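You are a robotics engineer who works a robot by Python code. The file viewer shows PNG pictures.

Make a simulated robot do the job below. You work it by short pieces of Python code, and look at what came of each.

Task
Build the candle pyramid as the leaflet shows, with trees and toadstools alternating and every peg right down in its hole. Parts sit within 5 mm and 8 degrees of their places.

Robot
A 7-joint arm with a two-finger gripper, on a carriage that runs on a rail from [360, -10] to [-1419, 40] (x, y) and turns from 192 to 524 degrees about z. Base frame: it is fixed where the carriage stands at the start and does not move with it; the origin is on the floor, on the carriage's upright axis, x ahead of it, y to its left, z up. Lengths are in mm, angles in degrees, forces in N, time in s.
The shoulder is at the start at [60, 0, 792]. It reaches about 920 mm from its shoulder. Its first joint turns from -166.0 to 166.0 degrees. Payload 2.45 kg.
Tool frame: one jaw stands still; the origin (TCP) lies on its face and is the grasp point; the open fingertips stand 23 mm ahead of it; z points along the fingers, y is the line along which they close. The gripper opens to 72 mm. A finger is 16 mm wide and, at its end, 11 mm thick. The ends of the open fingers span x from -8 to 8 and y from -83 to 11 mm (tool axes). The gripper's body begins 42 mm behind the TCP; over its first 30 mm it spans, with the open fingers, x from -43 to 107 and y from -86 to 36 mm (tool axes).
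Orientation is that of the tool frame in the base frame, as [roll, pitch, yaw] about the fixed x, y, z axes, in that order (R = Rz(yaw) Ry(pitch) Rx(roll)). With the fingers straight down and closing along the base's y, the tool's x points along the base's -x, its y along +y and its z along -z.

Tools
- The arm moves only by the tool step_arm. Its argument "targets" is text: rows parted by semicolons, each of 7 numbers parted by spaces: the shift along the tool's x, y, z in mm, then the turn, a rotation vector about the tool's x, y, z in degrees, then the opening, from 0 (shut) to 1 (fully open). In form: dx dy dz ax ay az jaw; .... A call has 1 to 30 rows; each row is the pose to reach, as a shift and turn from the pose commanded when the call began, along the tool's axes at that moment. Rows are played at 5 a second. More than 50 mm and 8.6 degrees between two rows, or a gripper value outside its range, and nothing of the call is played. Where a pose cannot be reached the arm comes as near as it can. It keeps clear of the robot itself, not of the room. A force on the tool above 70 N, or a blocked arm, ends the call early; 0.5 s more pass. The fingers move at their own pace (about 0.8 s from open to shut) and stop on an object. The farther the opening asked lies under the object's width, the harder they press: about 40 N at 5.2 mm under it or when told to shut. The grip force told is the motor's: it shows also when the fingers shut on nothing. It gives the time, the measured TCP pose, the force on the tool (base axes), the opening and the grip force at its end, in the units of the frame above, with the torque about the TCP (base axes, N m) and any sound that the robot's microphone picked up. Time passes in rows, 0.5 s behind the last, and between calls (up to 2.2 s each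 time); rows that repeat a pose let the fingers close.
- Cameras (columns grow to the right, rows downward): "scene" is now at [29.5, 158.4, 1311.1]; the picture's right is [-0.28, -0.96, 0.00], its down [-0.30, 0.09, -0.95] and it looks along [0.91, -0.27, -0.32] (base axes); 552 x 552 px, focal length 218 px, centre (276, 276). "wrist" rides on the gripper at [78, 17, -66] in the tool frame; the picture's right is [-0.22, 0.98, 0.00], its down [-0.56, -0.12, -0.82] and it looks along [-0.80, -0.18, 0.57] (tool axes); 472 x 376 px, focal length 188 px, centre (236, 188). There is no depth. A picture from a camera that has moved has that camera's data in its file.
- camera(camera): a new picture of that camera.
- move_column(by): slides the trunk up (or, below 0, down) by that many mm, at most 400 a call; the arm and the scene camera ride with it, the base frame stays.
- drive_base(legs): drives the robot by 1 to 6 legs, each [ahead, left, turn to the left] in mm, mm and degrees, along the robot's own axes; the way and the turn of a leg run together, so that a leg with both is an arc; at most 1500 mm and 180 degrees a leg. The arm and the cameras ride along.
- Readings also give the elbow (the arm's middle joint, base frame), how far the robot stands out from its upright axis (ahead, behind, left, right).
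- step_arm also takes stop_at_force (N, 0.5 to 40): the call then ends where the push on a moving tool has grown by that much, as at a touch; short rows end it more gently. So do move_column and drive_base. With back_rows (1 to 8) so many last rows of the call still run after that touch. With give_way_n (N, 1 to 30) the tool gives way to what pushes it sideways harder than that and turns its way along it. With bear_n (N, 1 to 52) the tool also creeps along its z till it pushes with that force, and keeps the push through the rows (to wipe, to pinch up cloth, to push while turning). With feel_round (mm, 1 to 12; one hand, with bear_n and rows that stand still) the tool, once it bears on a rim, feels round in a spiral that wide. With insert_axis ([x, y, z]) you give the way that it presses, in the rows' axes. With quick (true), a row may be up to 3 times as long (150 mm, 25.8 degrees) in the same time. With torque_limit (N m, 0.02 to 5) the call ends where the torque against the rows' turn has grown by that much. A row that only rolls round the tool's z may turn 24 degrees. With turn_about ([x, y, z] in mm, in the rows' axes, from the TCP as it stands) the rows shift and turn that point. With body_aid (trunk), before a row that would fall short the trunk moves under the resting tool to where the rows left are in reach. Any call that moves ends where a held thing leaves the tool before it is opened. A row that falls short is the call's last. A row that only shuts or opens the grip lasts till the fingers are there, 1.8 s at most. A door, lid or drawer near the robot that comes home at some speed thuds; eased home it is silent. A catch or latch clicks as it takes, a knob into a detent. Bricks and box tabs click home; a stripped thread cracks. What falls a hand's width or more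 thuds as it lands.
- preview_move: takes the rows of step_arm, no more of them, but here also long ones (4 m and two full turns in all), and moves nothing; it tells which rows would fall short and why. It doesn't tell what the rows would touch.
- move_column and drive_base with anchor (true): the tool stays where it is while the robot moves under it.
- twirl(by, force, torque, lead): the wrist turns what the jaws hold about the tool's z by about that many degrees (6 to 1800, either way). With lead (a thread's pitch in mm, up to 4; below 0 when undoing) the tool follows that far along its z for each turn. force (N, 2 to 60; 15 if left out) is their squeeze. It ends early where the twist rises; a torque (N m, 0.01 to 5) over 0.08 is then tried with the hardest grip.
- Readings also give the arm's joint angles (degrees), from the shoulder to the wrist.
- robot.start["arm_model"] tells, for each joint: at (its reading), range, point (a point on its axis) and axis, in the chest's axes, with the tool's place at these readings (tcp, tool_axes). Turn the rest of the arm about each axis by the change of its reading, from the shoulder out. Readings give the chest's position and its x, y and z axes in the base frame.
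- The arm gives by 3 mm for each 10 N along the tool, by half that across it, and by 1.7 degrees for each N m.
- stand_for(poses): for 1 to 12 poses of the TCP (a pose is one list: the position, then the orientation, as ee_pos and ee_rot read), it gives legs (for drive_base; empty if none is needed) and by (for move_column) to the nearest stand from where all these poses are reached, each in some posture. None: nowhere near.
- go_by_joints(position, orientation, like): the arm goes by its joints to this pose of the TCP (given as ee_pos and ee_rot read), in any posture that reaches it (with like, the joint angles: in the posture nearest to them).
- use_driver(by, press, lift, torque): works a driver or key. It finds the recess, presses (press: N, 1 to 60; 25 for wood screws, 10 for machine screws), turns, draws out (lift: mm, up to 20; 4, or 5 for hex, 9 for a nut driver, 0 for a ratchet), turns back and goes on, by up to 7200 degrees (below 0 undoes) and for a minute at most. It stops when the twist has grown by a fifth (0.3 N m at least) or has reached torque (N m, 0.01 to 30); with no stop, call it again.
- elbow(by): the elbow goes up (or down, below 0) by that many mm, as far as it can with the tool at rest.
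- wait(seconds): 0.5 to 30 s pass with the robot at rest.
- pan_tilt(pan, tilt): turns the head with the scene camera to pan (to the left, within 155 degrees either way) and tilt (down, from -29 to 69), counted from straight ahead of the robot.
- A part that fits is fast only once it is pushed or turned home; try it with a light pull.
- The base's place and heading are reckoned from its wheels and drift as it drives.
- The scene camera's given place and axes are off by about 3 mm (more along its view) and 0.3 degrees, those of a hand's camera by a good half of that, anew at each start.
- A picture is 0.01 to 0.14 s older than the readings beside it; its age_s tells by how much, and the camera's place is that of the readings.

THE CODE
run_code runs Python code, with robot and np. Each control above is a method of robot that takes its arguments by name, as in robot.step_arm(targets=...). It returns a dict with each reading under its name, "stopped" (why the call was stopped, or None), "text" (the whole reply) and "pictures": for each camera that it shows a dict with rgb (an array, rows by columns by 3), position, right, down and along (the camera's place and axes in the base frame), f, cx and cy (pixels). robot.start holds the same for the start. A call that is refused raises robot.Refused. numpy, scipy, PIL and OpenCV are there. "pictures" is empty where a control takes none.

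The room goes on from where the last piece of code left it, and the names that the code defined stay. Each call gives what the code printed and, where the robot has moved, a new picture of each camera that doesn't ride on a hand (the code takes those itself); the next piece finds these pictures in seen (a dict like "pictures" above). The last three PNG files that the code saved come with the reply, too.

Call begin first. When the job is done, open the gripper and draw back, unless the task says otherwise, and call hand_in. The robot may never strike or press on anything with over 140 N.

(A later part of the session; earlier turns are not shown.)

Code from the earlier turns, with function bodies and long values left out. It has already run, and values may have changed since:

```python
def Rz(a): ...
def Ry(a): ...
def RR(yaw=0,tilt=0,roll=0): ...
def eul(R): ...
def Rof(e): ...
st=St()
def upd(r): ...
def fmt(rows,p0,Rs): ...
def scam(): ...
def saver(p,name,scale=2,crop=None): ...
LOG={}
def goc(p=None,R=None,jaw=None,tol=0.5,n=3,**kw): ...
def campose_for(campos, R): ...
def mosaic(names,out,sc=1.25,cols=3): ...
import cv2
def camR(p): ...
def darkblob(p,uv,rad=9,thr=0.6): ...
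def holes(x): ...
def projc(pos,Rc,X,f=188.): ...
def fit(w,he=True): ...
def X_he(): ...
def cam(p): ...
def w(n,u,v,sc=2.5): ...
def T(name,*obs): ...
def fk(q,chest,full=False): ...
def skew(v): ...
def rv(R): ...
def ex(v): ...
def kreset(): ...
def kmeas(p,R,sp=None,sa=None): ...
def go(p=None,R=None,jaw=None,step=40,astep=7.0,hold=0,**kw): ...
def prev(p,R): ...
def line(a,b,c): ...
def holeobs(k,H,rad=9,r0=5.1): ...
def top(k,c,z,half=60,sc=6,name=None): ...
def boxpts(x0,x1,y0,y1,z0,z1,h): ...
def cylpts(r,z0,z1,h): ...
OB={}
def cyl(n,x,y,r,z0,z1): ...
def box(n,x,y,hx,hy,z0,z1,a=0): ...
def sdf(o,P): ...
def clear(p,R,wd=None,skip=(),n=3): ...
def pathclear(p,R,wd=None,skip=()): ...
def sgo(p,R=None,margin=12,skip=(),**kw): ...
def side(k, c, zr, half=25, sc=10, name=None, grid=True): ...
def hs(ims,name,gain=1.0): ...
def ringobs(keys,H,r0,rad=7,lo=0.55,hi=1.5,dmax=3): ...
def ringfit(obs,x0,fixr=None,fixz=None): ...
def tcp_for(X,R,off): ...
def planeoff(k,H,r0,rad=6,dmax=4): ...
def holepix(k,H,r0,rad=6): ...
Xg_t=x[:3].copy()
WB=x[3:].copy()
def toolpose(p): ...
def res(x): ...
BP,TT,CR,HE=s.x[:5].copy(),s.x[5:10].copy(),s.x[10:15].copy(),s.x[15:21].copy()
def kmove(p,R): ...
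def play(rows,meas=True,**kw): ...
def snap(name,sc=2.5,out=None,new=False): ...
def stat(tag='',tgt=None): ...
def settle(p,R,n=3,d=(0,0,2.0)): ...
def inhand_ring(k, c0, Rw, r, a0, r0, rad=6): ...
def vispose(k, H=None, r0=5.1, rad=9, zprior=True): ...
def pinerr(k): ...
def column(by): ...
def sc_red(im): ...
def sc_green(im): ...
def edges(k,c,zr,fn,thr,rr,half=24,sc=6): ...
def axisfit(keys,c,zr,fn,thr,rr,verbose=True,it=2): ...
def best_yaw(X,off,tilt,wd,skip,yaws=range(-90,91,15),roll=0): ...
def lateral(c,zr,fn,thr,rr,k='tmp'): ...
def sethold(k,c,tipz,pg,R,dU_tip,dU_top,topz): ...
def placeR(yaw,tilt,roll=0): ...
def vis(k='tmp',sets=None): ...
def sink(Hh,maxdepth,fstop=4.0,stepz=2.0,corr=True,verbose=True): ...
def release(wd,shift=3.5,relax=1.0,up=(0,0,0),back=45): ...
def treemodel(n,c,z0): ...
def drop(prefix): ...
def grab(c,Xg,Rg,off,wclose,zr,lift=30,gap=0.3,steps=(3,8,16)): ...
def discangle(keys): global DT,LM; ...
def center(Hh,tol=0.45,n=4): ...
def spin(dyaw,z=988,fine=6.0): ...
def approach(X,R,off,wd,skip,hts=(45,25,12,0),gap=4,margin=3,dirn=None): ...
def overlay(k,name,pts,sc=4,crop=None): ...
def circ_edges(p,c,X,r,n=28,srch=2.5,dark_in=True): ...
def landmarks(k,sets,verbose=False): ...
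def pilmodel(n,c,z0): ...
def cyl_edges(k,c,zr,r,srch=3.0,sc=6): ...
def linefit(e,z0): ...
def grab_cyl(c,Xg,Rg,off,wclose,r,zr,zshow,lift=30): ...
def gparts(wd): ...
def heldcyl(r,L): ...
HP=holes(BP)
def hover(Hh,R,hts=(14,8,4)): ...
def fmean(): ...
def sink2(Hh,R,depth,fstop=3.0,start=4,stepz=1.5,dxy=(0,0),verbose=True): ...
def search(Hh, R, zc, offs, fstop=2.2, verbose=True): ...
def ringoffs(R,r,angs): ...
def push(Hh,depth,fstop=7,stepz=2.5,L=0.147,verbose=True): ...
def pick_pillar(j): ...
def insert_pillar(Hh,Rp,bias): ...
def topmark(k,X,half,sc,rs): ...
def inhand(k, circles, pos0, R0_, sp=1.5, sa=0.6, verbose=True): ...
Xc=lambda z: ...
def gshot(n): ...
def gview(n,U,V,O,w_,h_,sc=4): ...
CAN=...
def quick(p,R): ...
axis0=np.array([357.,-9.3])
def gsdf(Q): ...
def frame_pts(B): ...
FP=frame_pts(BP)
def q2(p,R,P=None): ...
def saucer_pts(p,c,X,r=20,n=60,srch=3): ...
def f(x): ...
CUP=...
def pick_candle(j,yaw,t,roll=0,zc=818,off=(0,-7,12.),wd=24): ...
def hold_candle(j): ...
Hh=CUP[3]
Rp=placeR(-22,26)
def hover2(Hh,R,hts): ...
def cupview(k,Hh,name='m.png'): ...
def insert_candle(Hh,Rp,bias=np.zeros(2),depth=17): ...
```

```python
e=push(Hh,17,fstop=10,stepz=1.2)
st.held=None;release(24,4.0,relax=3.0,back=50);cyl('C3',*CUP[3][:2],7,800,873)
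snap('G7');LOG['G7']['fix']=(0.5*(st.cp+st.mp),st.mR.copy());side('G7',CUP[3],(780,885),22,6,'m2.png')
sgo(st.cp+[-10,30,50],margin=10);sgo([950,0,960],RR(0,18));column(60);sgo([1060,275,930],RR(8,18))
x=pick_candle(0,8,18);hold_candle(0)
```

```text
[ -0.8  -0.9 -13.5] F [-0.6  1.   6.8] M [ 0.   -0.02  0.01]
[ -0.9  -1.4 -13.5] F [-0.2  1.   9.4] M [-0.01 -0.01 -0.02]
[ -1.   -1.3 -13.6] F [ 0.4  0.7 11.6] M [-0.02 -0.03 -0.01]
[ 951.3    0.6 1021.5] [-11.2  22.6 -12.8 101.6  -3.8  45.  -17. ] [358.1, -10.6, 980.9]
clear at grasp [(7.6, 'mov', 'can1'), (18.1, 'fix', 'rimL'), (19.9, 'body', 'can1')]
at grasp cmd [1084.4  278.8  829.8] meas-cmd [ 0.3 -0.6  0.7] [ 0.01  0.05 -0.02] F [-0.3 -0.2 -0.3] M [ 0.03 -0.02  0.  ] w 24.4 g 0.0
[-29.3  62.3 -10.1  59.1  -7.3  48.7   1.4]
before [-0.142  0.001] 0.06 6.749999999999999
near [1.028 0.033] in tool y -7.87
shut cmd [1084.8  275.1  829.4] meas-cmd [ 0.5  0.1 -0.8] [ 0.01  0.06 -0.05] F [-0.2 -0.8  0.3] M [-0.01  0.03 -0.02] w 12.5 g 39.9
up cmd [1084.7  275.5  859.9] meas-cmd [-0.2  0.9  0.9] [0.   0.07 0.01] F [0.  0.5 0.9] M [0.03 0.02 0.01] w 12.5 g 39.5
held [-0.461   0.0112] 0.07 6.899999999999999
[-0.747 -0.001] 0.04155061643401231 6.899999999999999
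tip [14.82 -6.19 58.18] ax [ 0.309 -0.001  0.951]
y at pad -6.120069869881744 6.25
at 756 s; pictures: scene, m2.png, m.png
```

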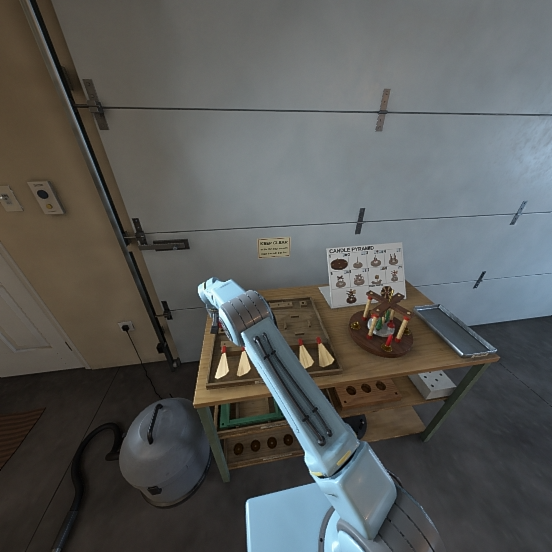

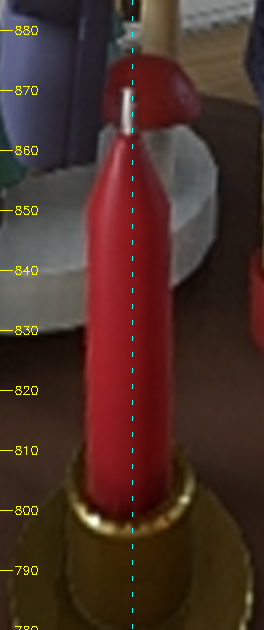

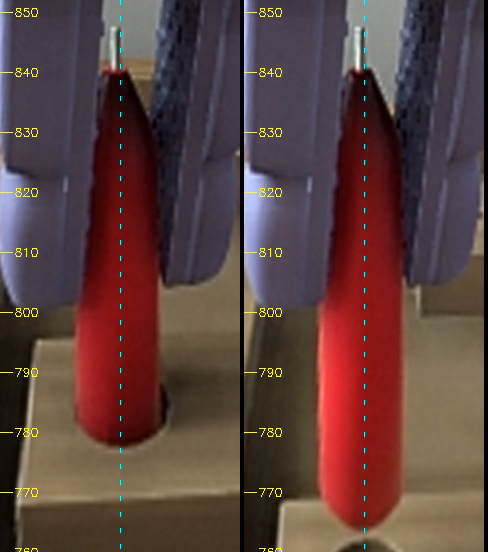

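```python
sgo(st.cp+[0,0,80],margin=5);sgo([1010,-60,950],RR(-50,18))
Hh=CUP[0];Rp=placeR(-116,18)
sgo(tcp_for(Hh+[20,70,60],Rp,st.tip),Rp,hold=2);sgo(tcp_for(Hh+[0,0,38],Rp,st.tip),Rp,hold=3,step=20)
hover2(Hh,Rp,(25,17,11,8));print(st.q)
snap('G5');cupview('G5',Hh,'m2.png')
e=insert_candle(Hh,Rp)
snap('G6');cupview('G6',Hh)
```

```text
25 readings [ 0.71  0.78 -0.79]
17 readings [-0.28  0.23 -0.62]
11 readings [-0.07  0.82  0.49]
8 readings [ 0.37  0.37 -0.33]
[  1.6  64.1 -46.   62.7   3.6  76.1  57.1]
4 [0.2 1.  3.1] F [ 1.3 -0.2 -0.5] M [-0.04  0.    0.01]
2.5 [0.6 0.8 1.8] F [-0.4 -0.5  0.9] M [-0.02  0.01  0.02]
1.0 [ 0.2 -0.1  0.8] F [-0.3  0.1  0.2] M [-0.01 -0.01  0.01]
-0.5 [ 0.2  0.4 -0.3] F [ 1.5 -1.2  2.8] M [-0.07  0.01  0.  ]
[0.6 1.3] -4.3 [-0.1 -0.3 -4.4] F [-0.9 -2.6  1.1] M [-0.1   0.01  0.02]
found [0.608444   1.26087109]
[ 0.2  0.8 -6.2] F [-1.1 -2.1  1.5] M [-0.15  0.05  0.05]
[ 0.4  1.2 -8.8] F [-0.9 -2.6  0.7] M [-0.13  0.03  0.  ]
[ -0.8   0.8 -10.9] F [ 1.8 -3.4  2.2] M [-0.13 -0.05  0.02]
[ -0.8   0.9 -11.1] F [ 2.2 -3.1  1.5] M [-0.12 -0.1   0.02]
[ -1.   -0.7 -13.4] F [-0.7 -2.6  0.7] M [-0.15 -0.01  0.01]
[ -0.6  -0.4 -13.4] F [ 0.7 -4.5  3.2] M [-0.24  0.03  0.02]
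[ -0.2   0.  -13.2] F [ 2.6 -4.   7.8] M [-0.15 -0.02 -0.02]
at 782 s; pictures: scene, m2.png, m.png
```

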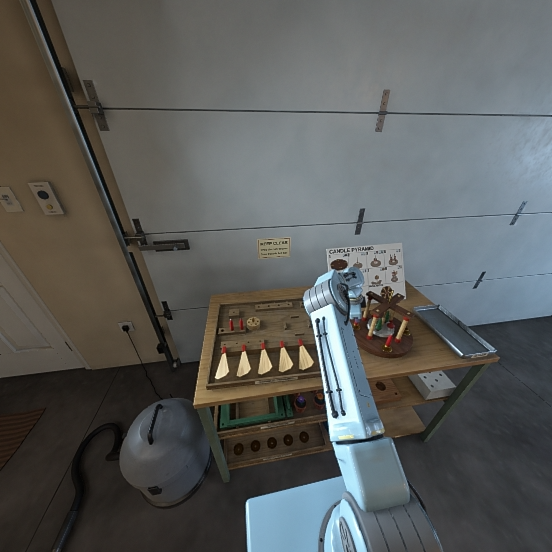

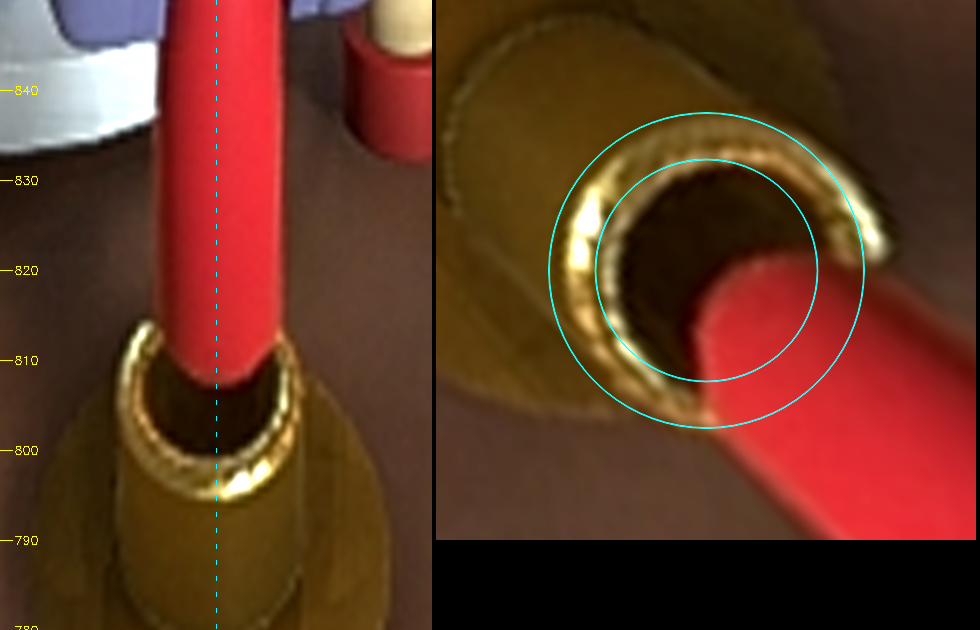

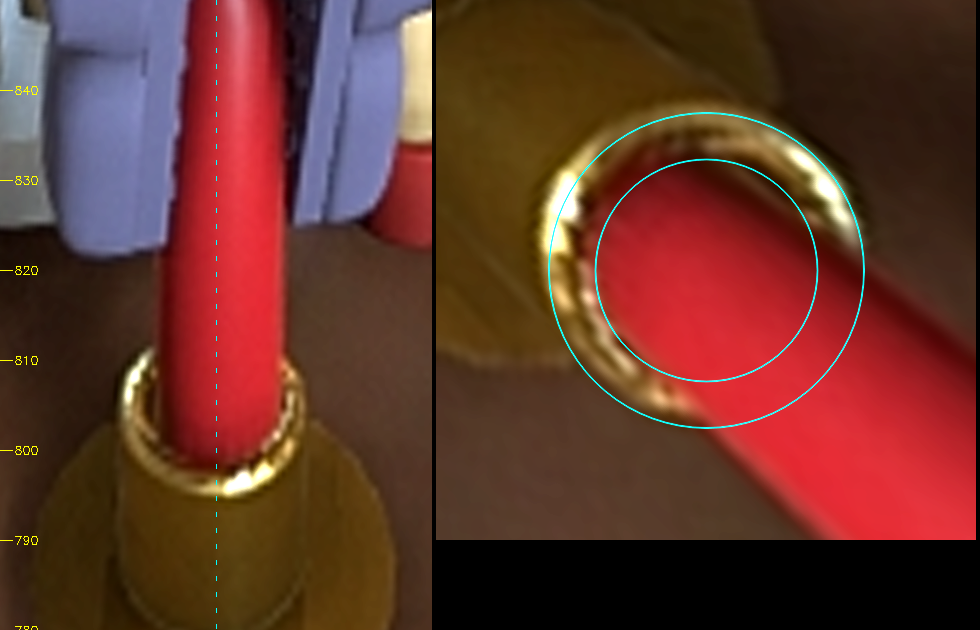

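```python
go(st.cp+[0.6,-1.3,1.5],hold=2,meas=False);print(st.F)
st.held=None;release(24,4.0,relax=1.0,back=50);cyl('C0',*CUP[0][:2],7,800,873)
snap('G7');LOG['G7']['fix']=(0.5*(st.cp+st.mp),st.mR.copy());side('G7',CUP[0],(780,885),22,6,'m2.png')
sgo(st.cp+[15,70,40],margin=10);sgo([1000,0,960],RR(-30,14));sgo([1060,235,930],RR(8,14))
x=pick_candle(1,8,14);hold_candle(1)
sgo(st.cp+[0,0,80],margin=5);sgo([880,-100,980],RR(15,14));sgo([800,-400,960],RR(35,14))
Hh=CUP[2];Rp=placeR(50,14)
sgo(tcp_for(Hh+[-40,-45,60],Rp,st.tip),Rp,hold=2);sgo(tcp_for(Hh+[0,0,38],Rp,st.tip),Rp,hold=3,step=20)
hover2(Hh,Rp,(25,17,11,8));print(st.q)
snap('G5');cupview('G5',Hh,'m3.png')
```

```text
[-1.3 -1.5  3. ]
clear at grasp [(7.3, 'mov', 'can2'), (20.1, 'body', 'can2'), (21.4, 'fix', 'crack')]
at grasp cmd [1082.9  236.8  829.4] meas-cmd [ 0.3 -0.3 -0.4] [-0.   -0.03 -0.07] F [ 0.7 -0.1 -0.4] M [0.01 0.   0.  ] w 24.3 g 0.0
[-25.4  61.2  -8.9  61.5  -7.2  51.2  -3.6]
before [-0.694 -0.014] 0.03 6.799999999999999
near [-0.002  0.003] in tool y -7.39
shut cmd [1083.3  233.5  829.6] meas-cmd [ 0.5 -1.   0.8] [-0.03  0.3  -0.07] F [ 0.3 -0.3 -0.2] M [-0.01 -0.02 -0.02] w 12.3 g 39.6
up cmd [1083.4  233.3  859.6] meas-cmd [ 0.2 -0.3 -0. ] [0.04 0.   0.  ] F [0.3 0.2 0. ] M [-0.01 -0.01  0.  ] w 12.3 g 39.6
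held [0.4726 0.0698] 0.13 6.749999999999999
[-1.503 -0.007] 0.05503410812152498 6.899999999999999
tip [11.43 -6.28 59.13] ax [ 0.244 -0.007  0.97 ]
y at pad -5.949613507974758 6.15
25 readings [-0.47  0.33  0.25]
17 readings [-0.39  0.75  0.57]
11 readings [-0.22 -1.08  0.05]
8 readings [ 0.22 -0.16 -0.54]
[  48.4   67.6    5.1   38.6  -17.7   91.  -125.9]
at 820 s; pictures: scene, m2.png, m.png, m3.png
```

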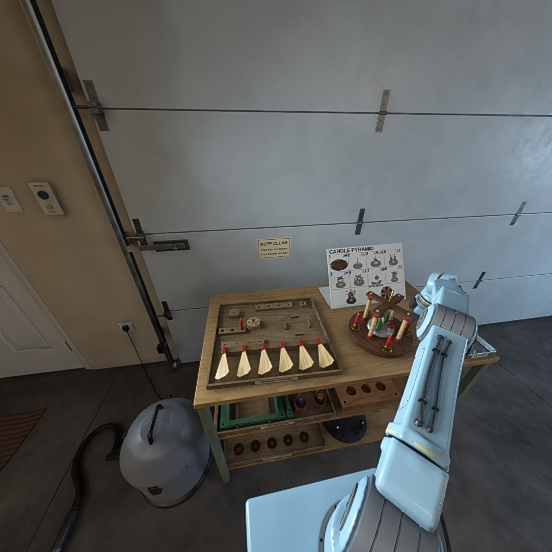

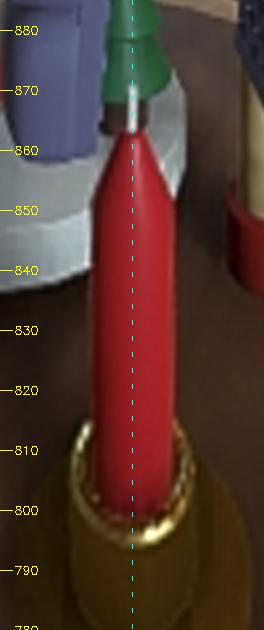

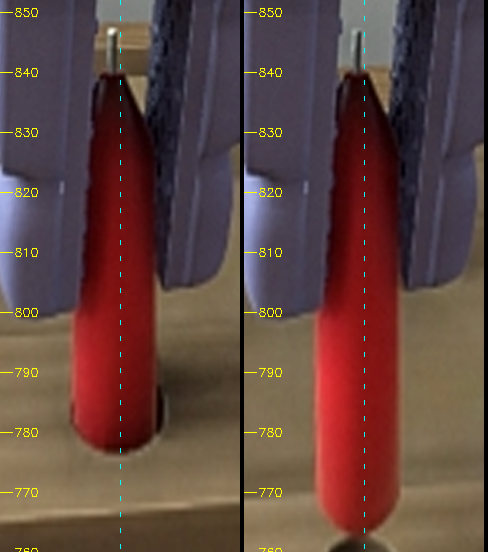

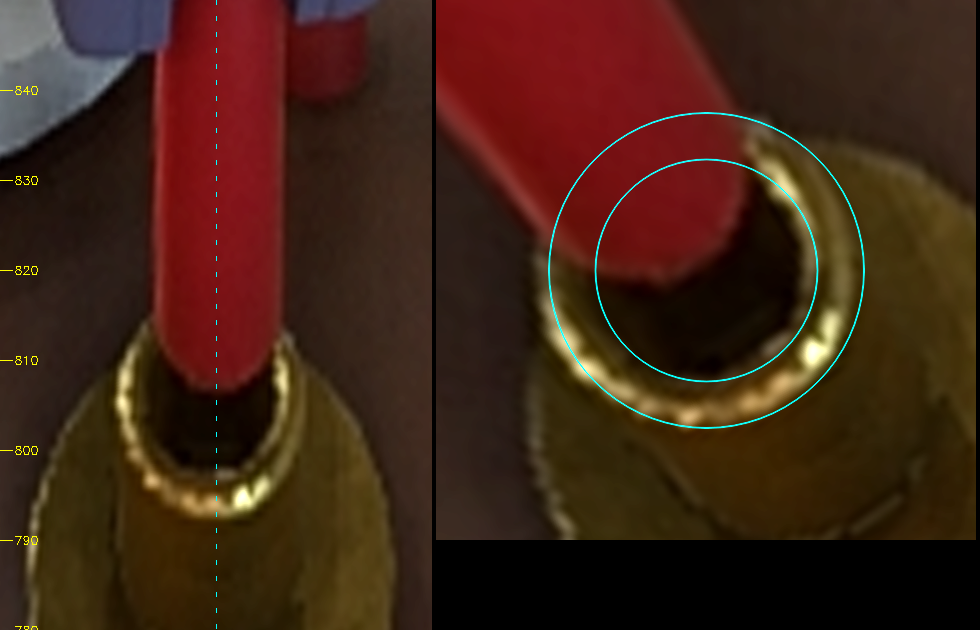

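```python
e=insert_candle(Hh,Rp,np.array([0.1,0.8]))
snap('G6');cupview('G6',Hh)
```

```text
4 [-0.4  0.   3.8] F [-0.2  0.9 -0.1] M [-0.01 -0.02  0.  ]
2.5 [0.9 1.4 3.2] F [ 0.5  0.  -0.3] M [ 0.   -0.03  0.01]
1.0 [0.5 0.7 1.5] F [-0.4  0.9  0.5] M [-0.03  0.   -0.01]
-0.5 [1.  0.1 0.2] F [0.1 0.3 0.7] M [-0.02  0.02  0.02]
-2.0 [-0.7  0.5 -2.8] F [-1.5 -1.7 -0.1] M [-0.12  0.05 -0.03]
-3.5 [-0.1 -0.2 -3.4] F [-3.4 -2.6  1.4] M [-0.13  0.16 -0.02]
[ 0.1  0.5 -4.9] F [-1.6 -1.3  0.6] M [-0.12  0.04 -0.01]
[ 0.7  0.4 -9. ] F [-0.5 -3.3  1.1] M [-0.14 -0.02  0.01]
[  0.2   0.4 -11.5] F [-2.1 -2.2  1.1] M [-0.16  0.09 -0.03]
[  0.7   0.3 -12.8] F [-2.  -2.4  1.2] M [-0.12  0.13 -0.05]
[  0.8  -0.1 -12.9] F [-1.4 -3.4  3.7] M [-0.18  0.01 -0.05]
[  0.7  -0.1 -13. ] F [-1.4 -1.9  7.5] M [-0.18  0.04 -0.05]
at 831 s; pictures: scene, m.png
```

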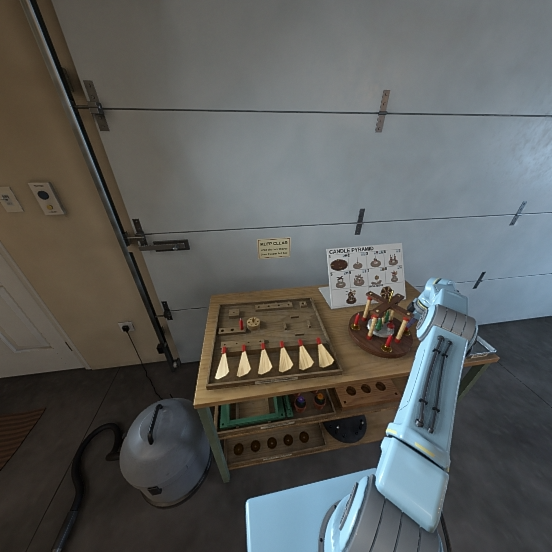

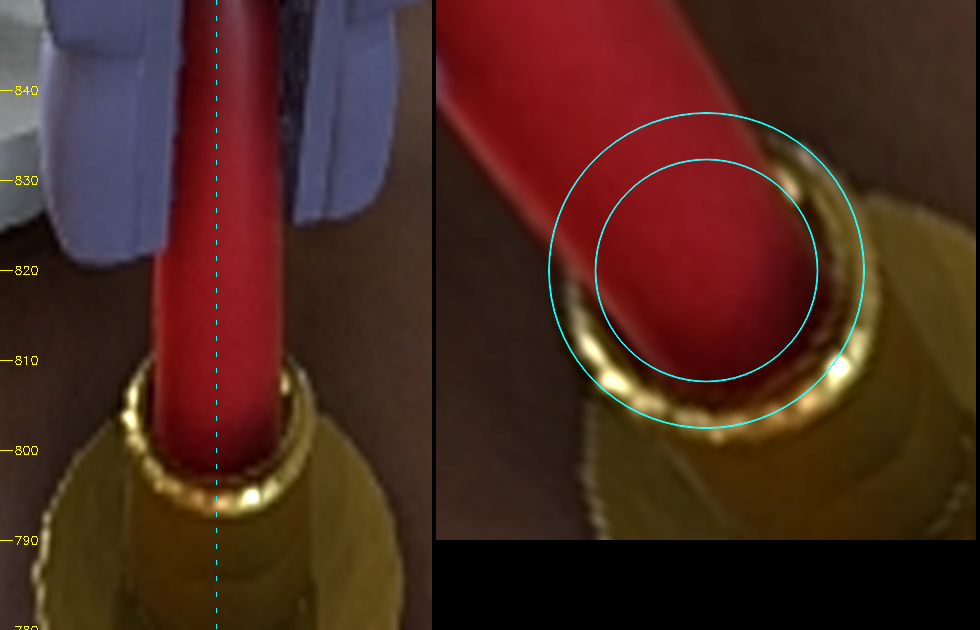

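```python
go(st.cp+[-0.6,-1.0,1.5],hold=2,meas=False);print(st.F)
st.held=None;release(24,4.0,relax=1.0,back=50);cyl('C2',*CUP[2][:2],7,800,873)
snap('G7');LOG['G7']['fix']=(0.5*(st.cp+st.mp),st.mR.copy());side('G7',CUP[2],(780,885),22,6,'m2.png')
sgo(st.cp+[-60,-30,40],margin=10);sgo([800,-400,1000],RR(30,14));sgo([850,-100,1020],RR(15,14))
for t in (11,12,13):
    R=RR(-35,t,180);ps=[]
    for zt in (866,877,900,940):
        X0=R@np.array([-3,-6.2,15]);p=np.r_[CUP[1][:2]-X0[:2],zt];ps.append(list(p)+list(eul(R)))
        print(t,zt,q2(p,R),round(np.linalg.norm((p-R[:,2]*181.6)[:2]-axis0)-60,1))
    print(robot.stand_for(poses=ps)['text'])
```

```text
[-3.5 -1.5  6.5]
11 866 (2.4, 'motor') 729.5
11 877 (3.8, 'motor') 729.5
11 900 (8.2, 'motor') 729.5
11 940 (34.6, 'fing') 729.5
legs: None
by: None
12 866 (0.8, 'motor') 726.1
12 877 (2.7, 'motor') 726.1
12 900 (7.0, 'motor') 726.1
12 940 (34.3, 'fing') 726.1
legs: None
by: None
13 866 (-0.4, 'motor') 722.7
13 877 (1.6, 'motor') 722.7
13 900 (5.8, 'motor') 722.7
13 940 (34.0, 'fing') 722.7
legs: None
by: None
at 841 s; pictures: scene, m2.png
```

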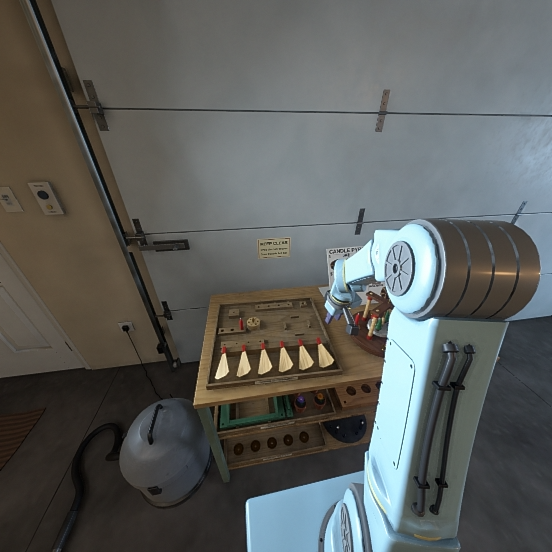

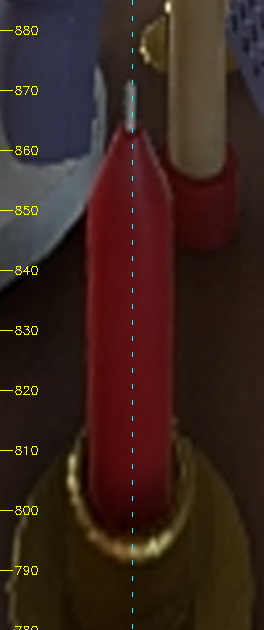

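```python
ch=np.array(st.r['chest position']);S0_=ch+[60,0,0];print(ch)
for d in (722,726,729,731,733,736):
    R=RR(-5,12,180);wr_=S0_+np.array([np.sqrt(d*d-60**2),0,60]);p=wr_+R[:,2]*181.6
    rows=[(np.array([900,0,1000.]),RR(0,12,90),st.jaw),(np.array([1000,0,950.]),R,st.jaw),(p,R,st.jaw)]
    print(d,robot.preview_move(targets=fmt(rows,st.cp,st.cR))['text'][:260])
for t in (12,16,20,25):
    R=RR(-35,t,180);X0=R@np.array([-3,-6.2,15]);p=np.r_[CUP[1][:2]-X0[:2],870]
    print(t,robot.stand_for(poses=[list(p)+list(eul(R))])['text'])
```

```text
[357.4  -9.8 981.9]
722 would fall short: row 3 (row 3: joint 7 at its end (1 is at the shoulder); short by 42.0 mm and 0.0 degrees; another posture of the arm reaches the last pose; with body_aid the robot looks for a place from which the rows are in reach)
726 would fall short: row 3 (row 3: joint 7 at its end (1 is at the shoulder); short by 46.0 mm and 0.0 degrees; another posture of the arm reaches the last pose; with body_aid the robot looks for a place from which the rows are in reach)
729 would fall short: row 3 (row 3: joint 7 at its end (1 is at the shoulder); short by 48.0 mm and 0.0 degrees; another posture of the arm reaches the last pose; with body_aid the robot looks for a place from which the rows are in reach)
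731 would fall short: row 3 (row 3: joint 7 at its end (1 is at the shoulder); short by 51.0 mm and 0.0 degrees; another posture of the arm reaches the last pose; with body_aid the robot looks for a place from which the rows are in reach)
733 would fall short: row 3 (row 3: joint 7 at its end (1 is at the shoulder); short by 55.0 mm and 0.0 degrees; another posture of the arm reaches the last pose; with body_aid the robot looks for a place from which the rows are in reach)
736 would fall short: row 3 (row 3: joint 7 at its end (1 is at the shoulder); short by 57.0 mm and 0.0 degrees; the last pose is in reach with the trunk moved by 50.0 mm; with body_aid the robot looks for a place from which the rows are in reach)
12 legs: None
by: None
16 legs: None
by: None
20 legs: None
by: None
25 legs: []
by: 0.0
at 841 s; pictures: scene
```

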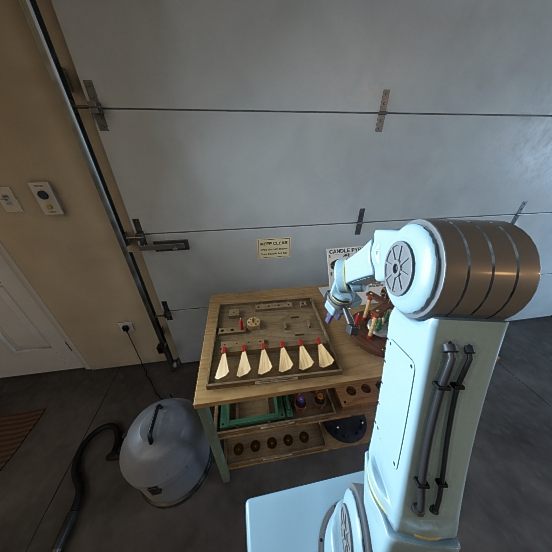

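```python
print(st.q)
sgo([1000,150,980],RR(30,11.3,0));print(st.q)
r=upd(robot.elbow(by=100));kreset();print(st.q)
sgo([1000,150,980],RR(35,11.3,90));sgo([1040,170,950],RR(35,11.3,180));print(st.q)
j=2;Rg=RR(35,11.3,180);off=np.array([-3,-7,15.]);Xg=np.r_[CAN[j],824];OB.pop('can2',None)
approach(Xg,Rg,off,24,(),hts=(45,28,12,0),gap=4,margin=3);print(st.q)
x=grab_cyl(CAN[j],Xg,Rg,off,8,6.9,(786,808),(755,852),lift=30)
x,e,rr=linefit(cyl_edges('G4',CAN[j],(772,806),6.9),824);print(x.round(3),e,rr)
sethold('G4',CAN[j],769.5,st.pg,st.Rgr,x[0]+x[1]*(769.5-824),x[0],824);heldcyl(7,78);print('y at pad',(st.tip-st.ax*54).round(2),st.r['gripper_width']/2)
snap('G4b',out='w1.png');
```

```text
[ 15.6  12.5   2.1 116.7  -2.2  45.4 -47.6]
[-11.1  36.4   6.   83.1 -16.2  57.8 -29.8]
[-11.1  36.4   6.   83.2 -16.1  57.7 -29.9]
[-35.   49.4 -37.9  74.   20.6  68.6 116.8]
clear at grasp [(18.1, 'fix', 'hub'), (30.6, 'fix', 'hubtip'), (31.2, 'fix', 'crack')]
at grasp cmd [1090.6  175.5  839.3] meas-cmd [-0.1  0.3 -0.1] [-0.13 -0.07  0.05] F [-0.2  0.5  0.1] M [ 0.05 -0.04  0.04] w 24.5 g 0.0
[-29.8  63.9 -34.6  61.9  25.7  64.5 118.7]
before [ 0.123 -0.001] 0.05 6.999999999999998
near [-0. -0.] in tool y -6.58
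shut cmd [1088.1  179.   839.3] meas-cmd [0.5 0.3 1.1] [-0.17  0.42 -0.46] F [ 0.1 -0.8  0. ] M [-0.02 -0.01 -0.01] w 11.9 g 39.9
up cmd [1088.2  179.1  869.5] meas-cmd [0.1 0.1 0.4] [-0.03  0.12 -0.13] F [-0.5 -0.2 -0.4] M [-0.01 -0.04  0.03] w 11.9 g 39.8
held [-1.8522 -0.0563] 0.11 6.5
[-0.555 -0.005] 0.08306951183642652 6.6
tip [-13.78  -6.32  68.42] ax [-0.194 -0.005  0.981]
y at pad [-3.3  -6.06 15.45] 5.95
at 863 s; pictures: scene, m.png, w1.png
```

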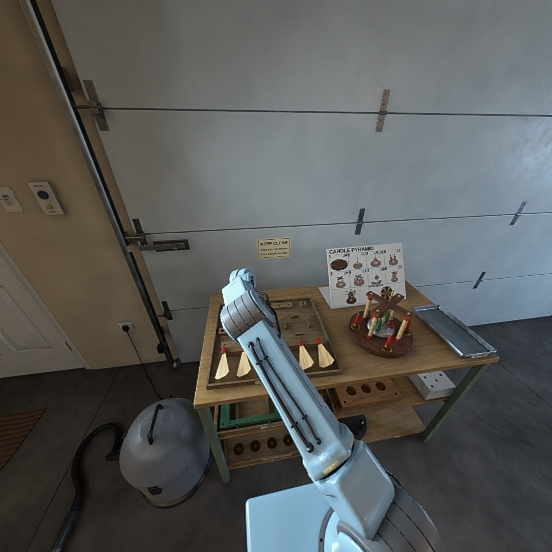

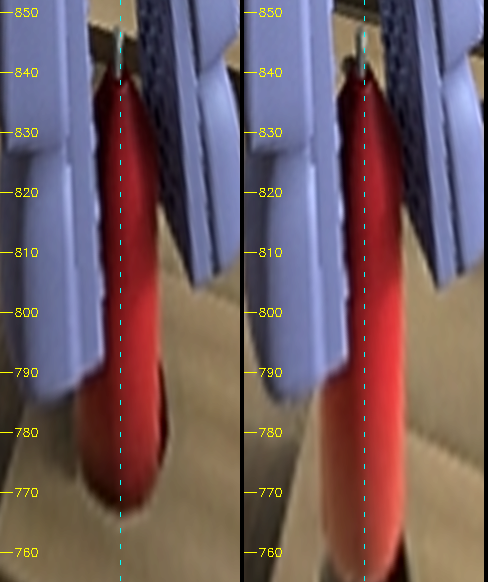

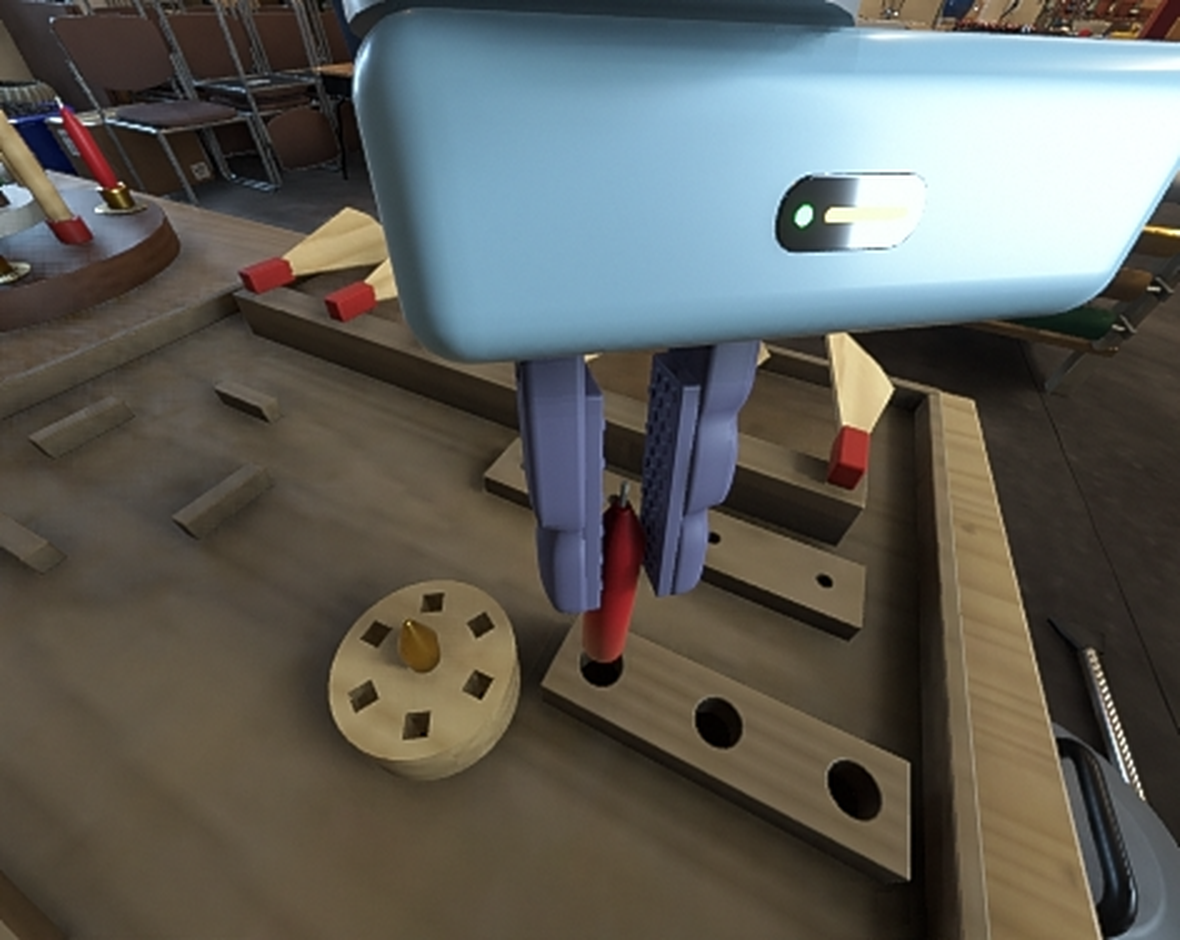

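```python
sgo(st.cp+[0,0,90],margin=5);sgo([1040,60,1050],RR(25,25,180),hold=3)
REF={}
def refshot(n):
    ps=[];p0=st.cp.copy();R0_=st.cR.copy()
    for dz in (4,2,0): go(p0+[0,0,dz],R0_,hold=3)
    p=snap(n);p['fix']=(0.5*(st.cp+st.mp),st.mR.copy());REF[n]=(p0,R0_);return p
refshot('RT');print(st.q)
sgo([930,-200,1110],RR(-5,25,180));sgo([985,-345,1105],RR(-15,30,180),hold=3);refshot('RP');saver(LOG['RP'],'w1.png',2.5);print(st.q)
sgo([850,-100,1130],RR(10,11.3,180));sgo([840,0,1130],RR(10,11.3,180));print(st.q,st.r['robot x, y, heading'])
```

```text
[-28.5  35.7 -39.9  83.3  27.7  60.2 113.8]
[  6.   39.7 -50.1  72.   32.   69.2 114.8]
[-51.2   7.7 -56.1 105.6  -8.3  70.  141.7] [357.0, -7.5, -0.1]
at 877 s; pictures: scene, w1.png
```

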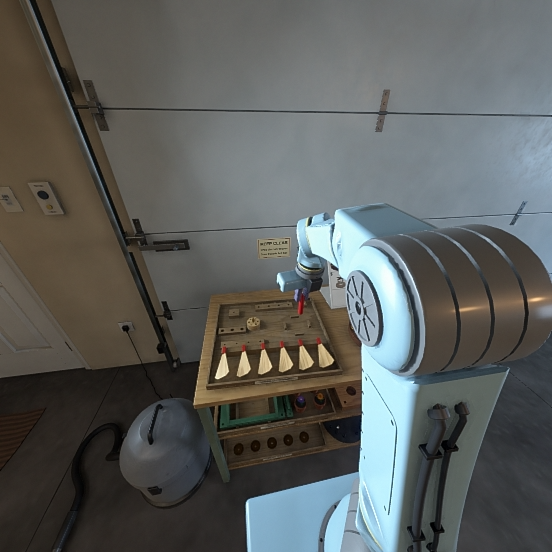

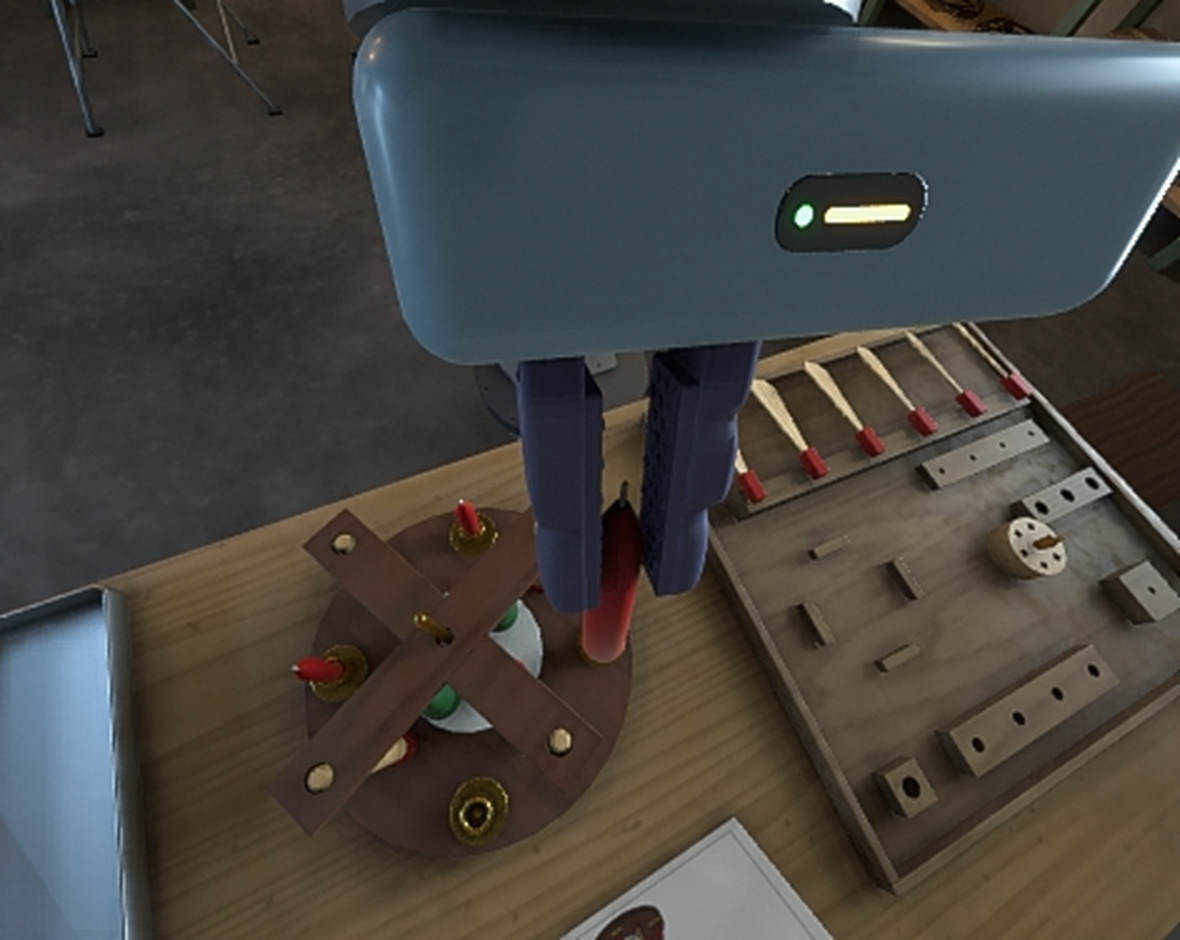

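```python
r=upd(robot.elbow(by=100));print(st.q)
r=upd(robot.drive_base(legs=[[8,0,0]]));print(r['text'])
r=upd(robot.drive_base(legs=[[0,0,-30]]));print(r['text'])
r=upd(robot.wait(seconds=1));kreset();print(r['robot x, y, heading'],r['chest position'],r['chest axes'])
```

```text
[-51.2   7.7 -56.1 105.6  -8.4  70.  141.7]
time: 878.4
ee_pos: [839.6, 0.3, 1130.1]
ee_rot: [-179.7, -11.3, 10.0]
wrist_force: [0.2, -0.1, -0.2]
moment: [0.02, -0.01, -0.01]
gripper_width: 11.9
grip_force: 39.2
joint angles: [-51.2, 7.7, -56.1, 105.6, -8.4, 70.0, 141.7]
elbow: [488.7, 28.0, 1381.4]
trunk travel left (down, up): [-466.0, 124.0]
robot x, y, heading: [357.0, -7.5, 0.0]
stands out: [576.0, 1990.0, 224.0, 219.0]
chest position: [357.3, -9.8, 982.1]
chest axes: [[1.0, -0.0043, 0.0], [0.0043, 1.0, 0.0], [0.0, 0.0, 1.0]]
head pan, tilt: [-10.0, 32.0]
time: 880.3
ee_pos: [780.7, -243.5, 1129.8]
ee_rot: [-179.9, -11.3, -20.0]
wrist_force: [0.0, 1.0, -1.0]
moment: [-0.01, 0.02, 0.02]
gripper_width: 11.9
grip_force: 40.4
joint angles: [-51.2, 7.7, -56.1, 105.6, -8.4, 70.0, 141.7]
elbow: [488.9, -42.3, 1382.6]
trunk travel left (down, up): [-466.0, 124.0]
robot x, y, heading: [355.9, -10.7, -30.1]
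stands out: [576.0, 1802.0, 224.0, 1061.0]
chest position: [357.3, -9.7, 982.1]
chest axes: [[0.8635, -0.5043, 0.0], [0.5043, 0.8635, 0.0], [0.0, 0.0001, 1.0]]
head pan, tilt: [-10.0, 32.0]
[355.9, -10.7, -30.1] [357.3, -9.8, 982.1] [[0.8634, -0.5045, 0.0], [0.5045, 0.8634, 0.0], [0.0, 0.0, 1.0]]
at 881 s; pictures: scene
```

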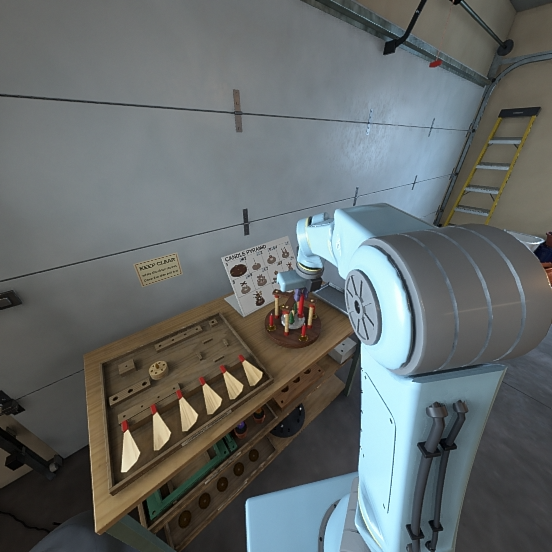

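```python
st.Tr=np.eye(3);st.Tt=np.zeros(3)
def upd(r):
    st.r=r; st.p=st.Tr@np.array(r['ee_pos'],float)+st.Tt; st.R=st.Tr@Rof(r['ee_rot']); st.q=np.array(r['joint angles']); return r
def wcam():
    p=dict(robot.camera(camera='wrist')['pictures']['wrist'])
    p['position']=st.Tr@np.array(p['position'])+st.Tt
    for k in ('right','down','along'): p[k]=st.Tr@np.array(p[k])
    return p
def revisit(n):
    p0,R=REF[n];sgo(p0+[0,0,6],R,hold=3);dd=[]
    for dz in (4,2,0):
        go(p0+[0,0,dz],R,hold=3);dd.append(st.im['position']-WB-st.R@Xg_t-st.p)
    p=snap(n+'2');p['fix']=(0.5*(st.cp+st.mp),st.mR.copy());print('cam-ee',np.mean(dd,0).round(2))
def patch_shift(k1,k2,X,half=22,sc=3):
    a=cv2.cvtColor(top(k1,X,X[2],half,sc),cv2.COLOR_RGB2GRAY).astype(np.float32);b=cv2.cvtColor(top(k2,X,X[2],half+10,sc),cv2.COLOR_RGB2GRAY).astype(np.float32)
    m=cv2.matchTemplate(b,a,cv2.TM_CCOEFF_NORMED);_,v,_,(u0,v0)=cv2.minMaxLoc(m)
    if not(0<u0<m.shape[1]-1 and 0<v0<m.shape[0]-1): return np.array([np.nan]*2),v
    du=0.5*(m[v0,u0-1]-m[v0,u0+1])/(m[v0,u0-1]-2*m[v0,u0]+m[v0,u0+1]);dv=0.5*(m[v0-1,u0]-m[v0+1,u0])/(m[v0-1,u0]-2*m[v0,u0]+m[v0+1,u0])
    return np.array([-((v0+dv)/sc-10),-((u0+du)/sc-10)]),v   # where the thing appears in k2, minus k1
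revisit('RP')
PP=[np.r_[HP[j][:2],935] for j in (0,1,2)]+[np.r_[CUP[1][:2],797],np.array([1205.6,-128.5,784]),np.array([1213,-4,784]),np.array([1110.7,132.7,800]),np.array([1008.3,162.5,780])]
SH=[(X,)+patch_shift('RP','RP2',X,14 if X[2]>900 else 24) for X in PP]
for s_ in SH: print(s_[0].round(),s_[1].round(2),round(s_[2],2))
print(st.q)
```

```text
cam-ee [ 0.04 -0.28 -0.53]
[1037. -367.  935.] [0.8  0.12] 0.95
[1001. -471.  935.] [0.6  0.36] 0.97
[ 897. -435.  935.] [1.19 0.63] 0.92
[1063. -434.  797.] [0.52 0.13] 0.92
[1206. -128.  784.] [ 0.14 -0.89] 0.99
[1213   -4  784] [ 0.15 -1.56] 0.98
[1111.  133.  800.] [ 0.44 -1.89] 0.97
[1008.  162.  780.] [ 1.05 -2.03] 0.97
[-24.7  36.  -42.6  74.2  25.2  63.6 123.2]
at 886 s; pictures: scene
```

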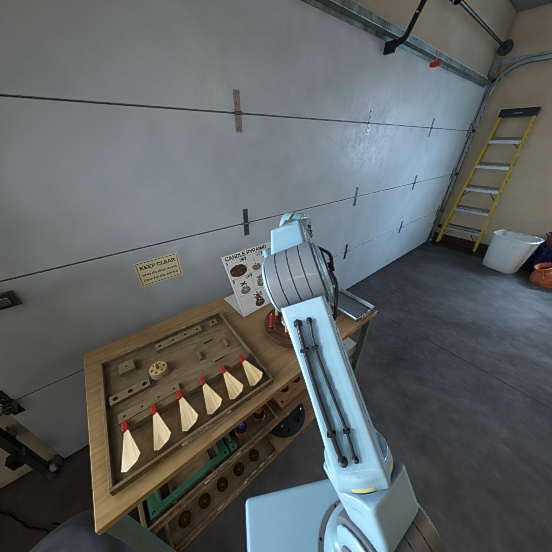

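```python
st.Tt=np.array([-0.5,-0.1,0])
go(st.cp+[-60,30,-40]);column(100)
ch=np.array(st.r['chest position']);SHO=ch+60*np.array([np.cos(np.radians(30.3)),-np.sin(np.radians(30.3)),0]);print(SHO)
Hh=CUP[1]
def cpose(h,yaw=-35,extra=0,dxy=(0,0)):
    R=placeR(yaw,11.3,180);R=Rz(yaw)@Ry(-extra)@Rz(-yaw)@R
    return tcp_for(Hh+np.r_[dxy,h],R,st.tip),R
for yaw in (-32,-35,-38):
    print(yaw,[q2(*cpose(h,yaw),FP) for h in (-13.5,-7,0,10,25)],round(np.linalg.norm(cpose(0,yaw)[0]-cpose(0,yaw)[1][:,2]*181.6-SHO),1))
WAY=[(np.array([1020,-375,1075.]),RR(-30,22,180)),cpose(150,extra=6,dxy=(10,-5)),cpose(100,extra=3,dxy=(6,-3)),cpose(60,extra=1,dxy=(3,-1.5)),cpose(30),cpose(0),cpose(-13)]
for p,R in WAY: print(p.round(),clear(p,R,12,('cup1',),2),q2(p,R,FP),round(np.linalg.norm(p-R[:,2]*181.6-SHO),1))
print(robot.preview_move(targets=fmt([(p,R,st.jaw) for p,R in WAY],st.cp,st.cR))['text'])
```

```text
[ 926.1 -315.9 1163.6] [-29.4  28.1 -42.   94.9  31.   48.7 119.8] [358.5, -9.9, 1083.7]
[ 410.30373304  -40.17165743 1083.7       ]
-32 [(1.4, 'body'), (2.4, 'body'), (3.8, 'body'), (5.7, 'body'), (8.7, 'body')] 728.3
-35 [(1.6, 'motor'), (2.2, 'motor'), (3.2, 'motor'), (5.0, 'motor'), (8.3, 'motor')] 728.1
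-38 [(0.7, 'motor'), (1.5, 'motor'), (2.4, 'motor'), (4.2, 'motor'), (7.8, 'motor')] 728.0
[1020. -375. 1075.] [(62.3, 'held', 'shaft'), (68.1, 'held', 'P0_p')] (69.6, 'fing') 647.6
[1064. -440. 1025.] [(60.8, 'held', 'crossB'), (62.5, 'held', 'crossA')] (75.3, 'motor') 722.2
[1063. -440.  976.] [(46.6, 'fix', 'crossB'), (47.0, 'body', 'shaft')] (43.9, 'fing') 724.5
[1062. -440.  936.] [(36.9, 'fix', 'crossB'), (39.2, 'body', 'shaft')] (35.4, 'fing') 727.1
[1060. -439.  906.] [(11.8, 'body', 'crossA'), (15.7, 'body', 'crossB')] (11.8, 'motor') 727.5
[1060. -439.  876.] [(3.3, 'body', 'crossA'), (3.4, 'wrist', 'shaft')] (3.2, 'motor') 728.1
[1060. -439.  863.] [(1.2, 'body', 'crossA'), (1.3, 'wrist', 'shaft')] (1.6, 'motor') 728.8
every row is in reach
at 888 s; pictures: scene
```

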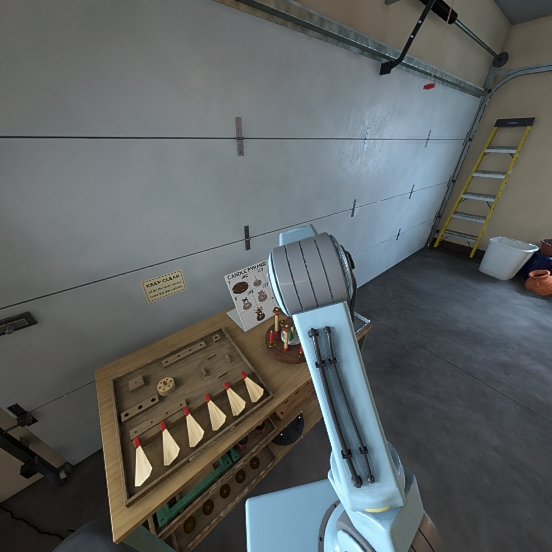

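```python
Y=-34
go(*WAY[0],step=30);go(*cpose(150,Y,6,(10,-5)),step=20,hold=3);stat();print(st.q,st.r['elbow'])
for h,ex_,d in ((100,3,(6,-3)),(60,1,(3,-1.5)),(42,0,(1,-0.5)),(30,0,(0,0)),(22,0,(0,0))):
    r=go(*cpose(h,Y,ex_,d),step=8,hold=3,stop_at_force=3);print(h,(st.mp+st.mR@st.tip-Hh-[0,0,h]).round(2),st.F,st.q)
    if r['stopped']: break
snap('G5',out='w1.png');cupview('G5',Hh);print(st.r['elbow'])
```

```text
cmd [1064.2 -440.7 1022.5] meas-cmd [-0.  -0.1 -0.4] [ 0.03 -0.02  0.06] F [ 0.5 -0.5  0.1] M [-0.02 -0.01 -0.02] w 11.9 g 39.3
[ -9.3  71.1 -46.3  31.7  22.7  82.  146.3] [765.8, -206.0, 1187.7]
100 [ 5.34 -5.34  2.21] [-0.2 -0.3  0.4] [ -7.7  75.6 -45.6  28.   22.2  83.4 147.5]
60 [ 3.98 -0.95  1.95] [-1.4 -0.2  0.5] [ -6.8  79.8 -45.2  24.3  21.8  84.  148.6]
42 [ 0.18 -0.61 -0.52] [-0.2  0.1 -0.7] [ -5.9  82.1 -45.2  21.8  21.3  84.7 149.3]
30 [-0.35  0.17  0.38] [ 0.4 -0.2 -0.6] [ -6.5  82.3 -44.6  23.9  22.2  82.4 149.7]
22 [-1.15 -0.31 -0.72] [0.1 0.6 0.2] [ -6.5  82.9 -44.3  24.1  22.6  81.4 149.9]
[768.0, -228.7, 1106.4]
at 901 s; pictures: scene, w1.png, m.png
```

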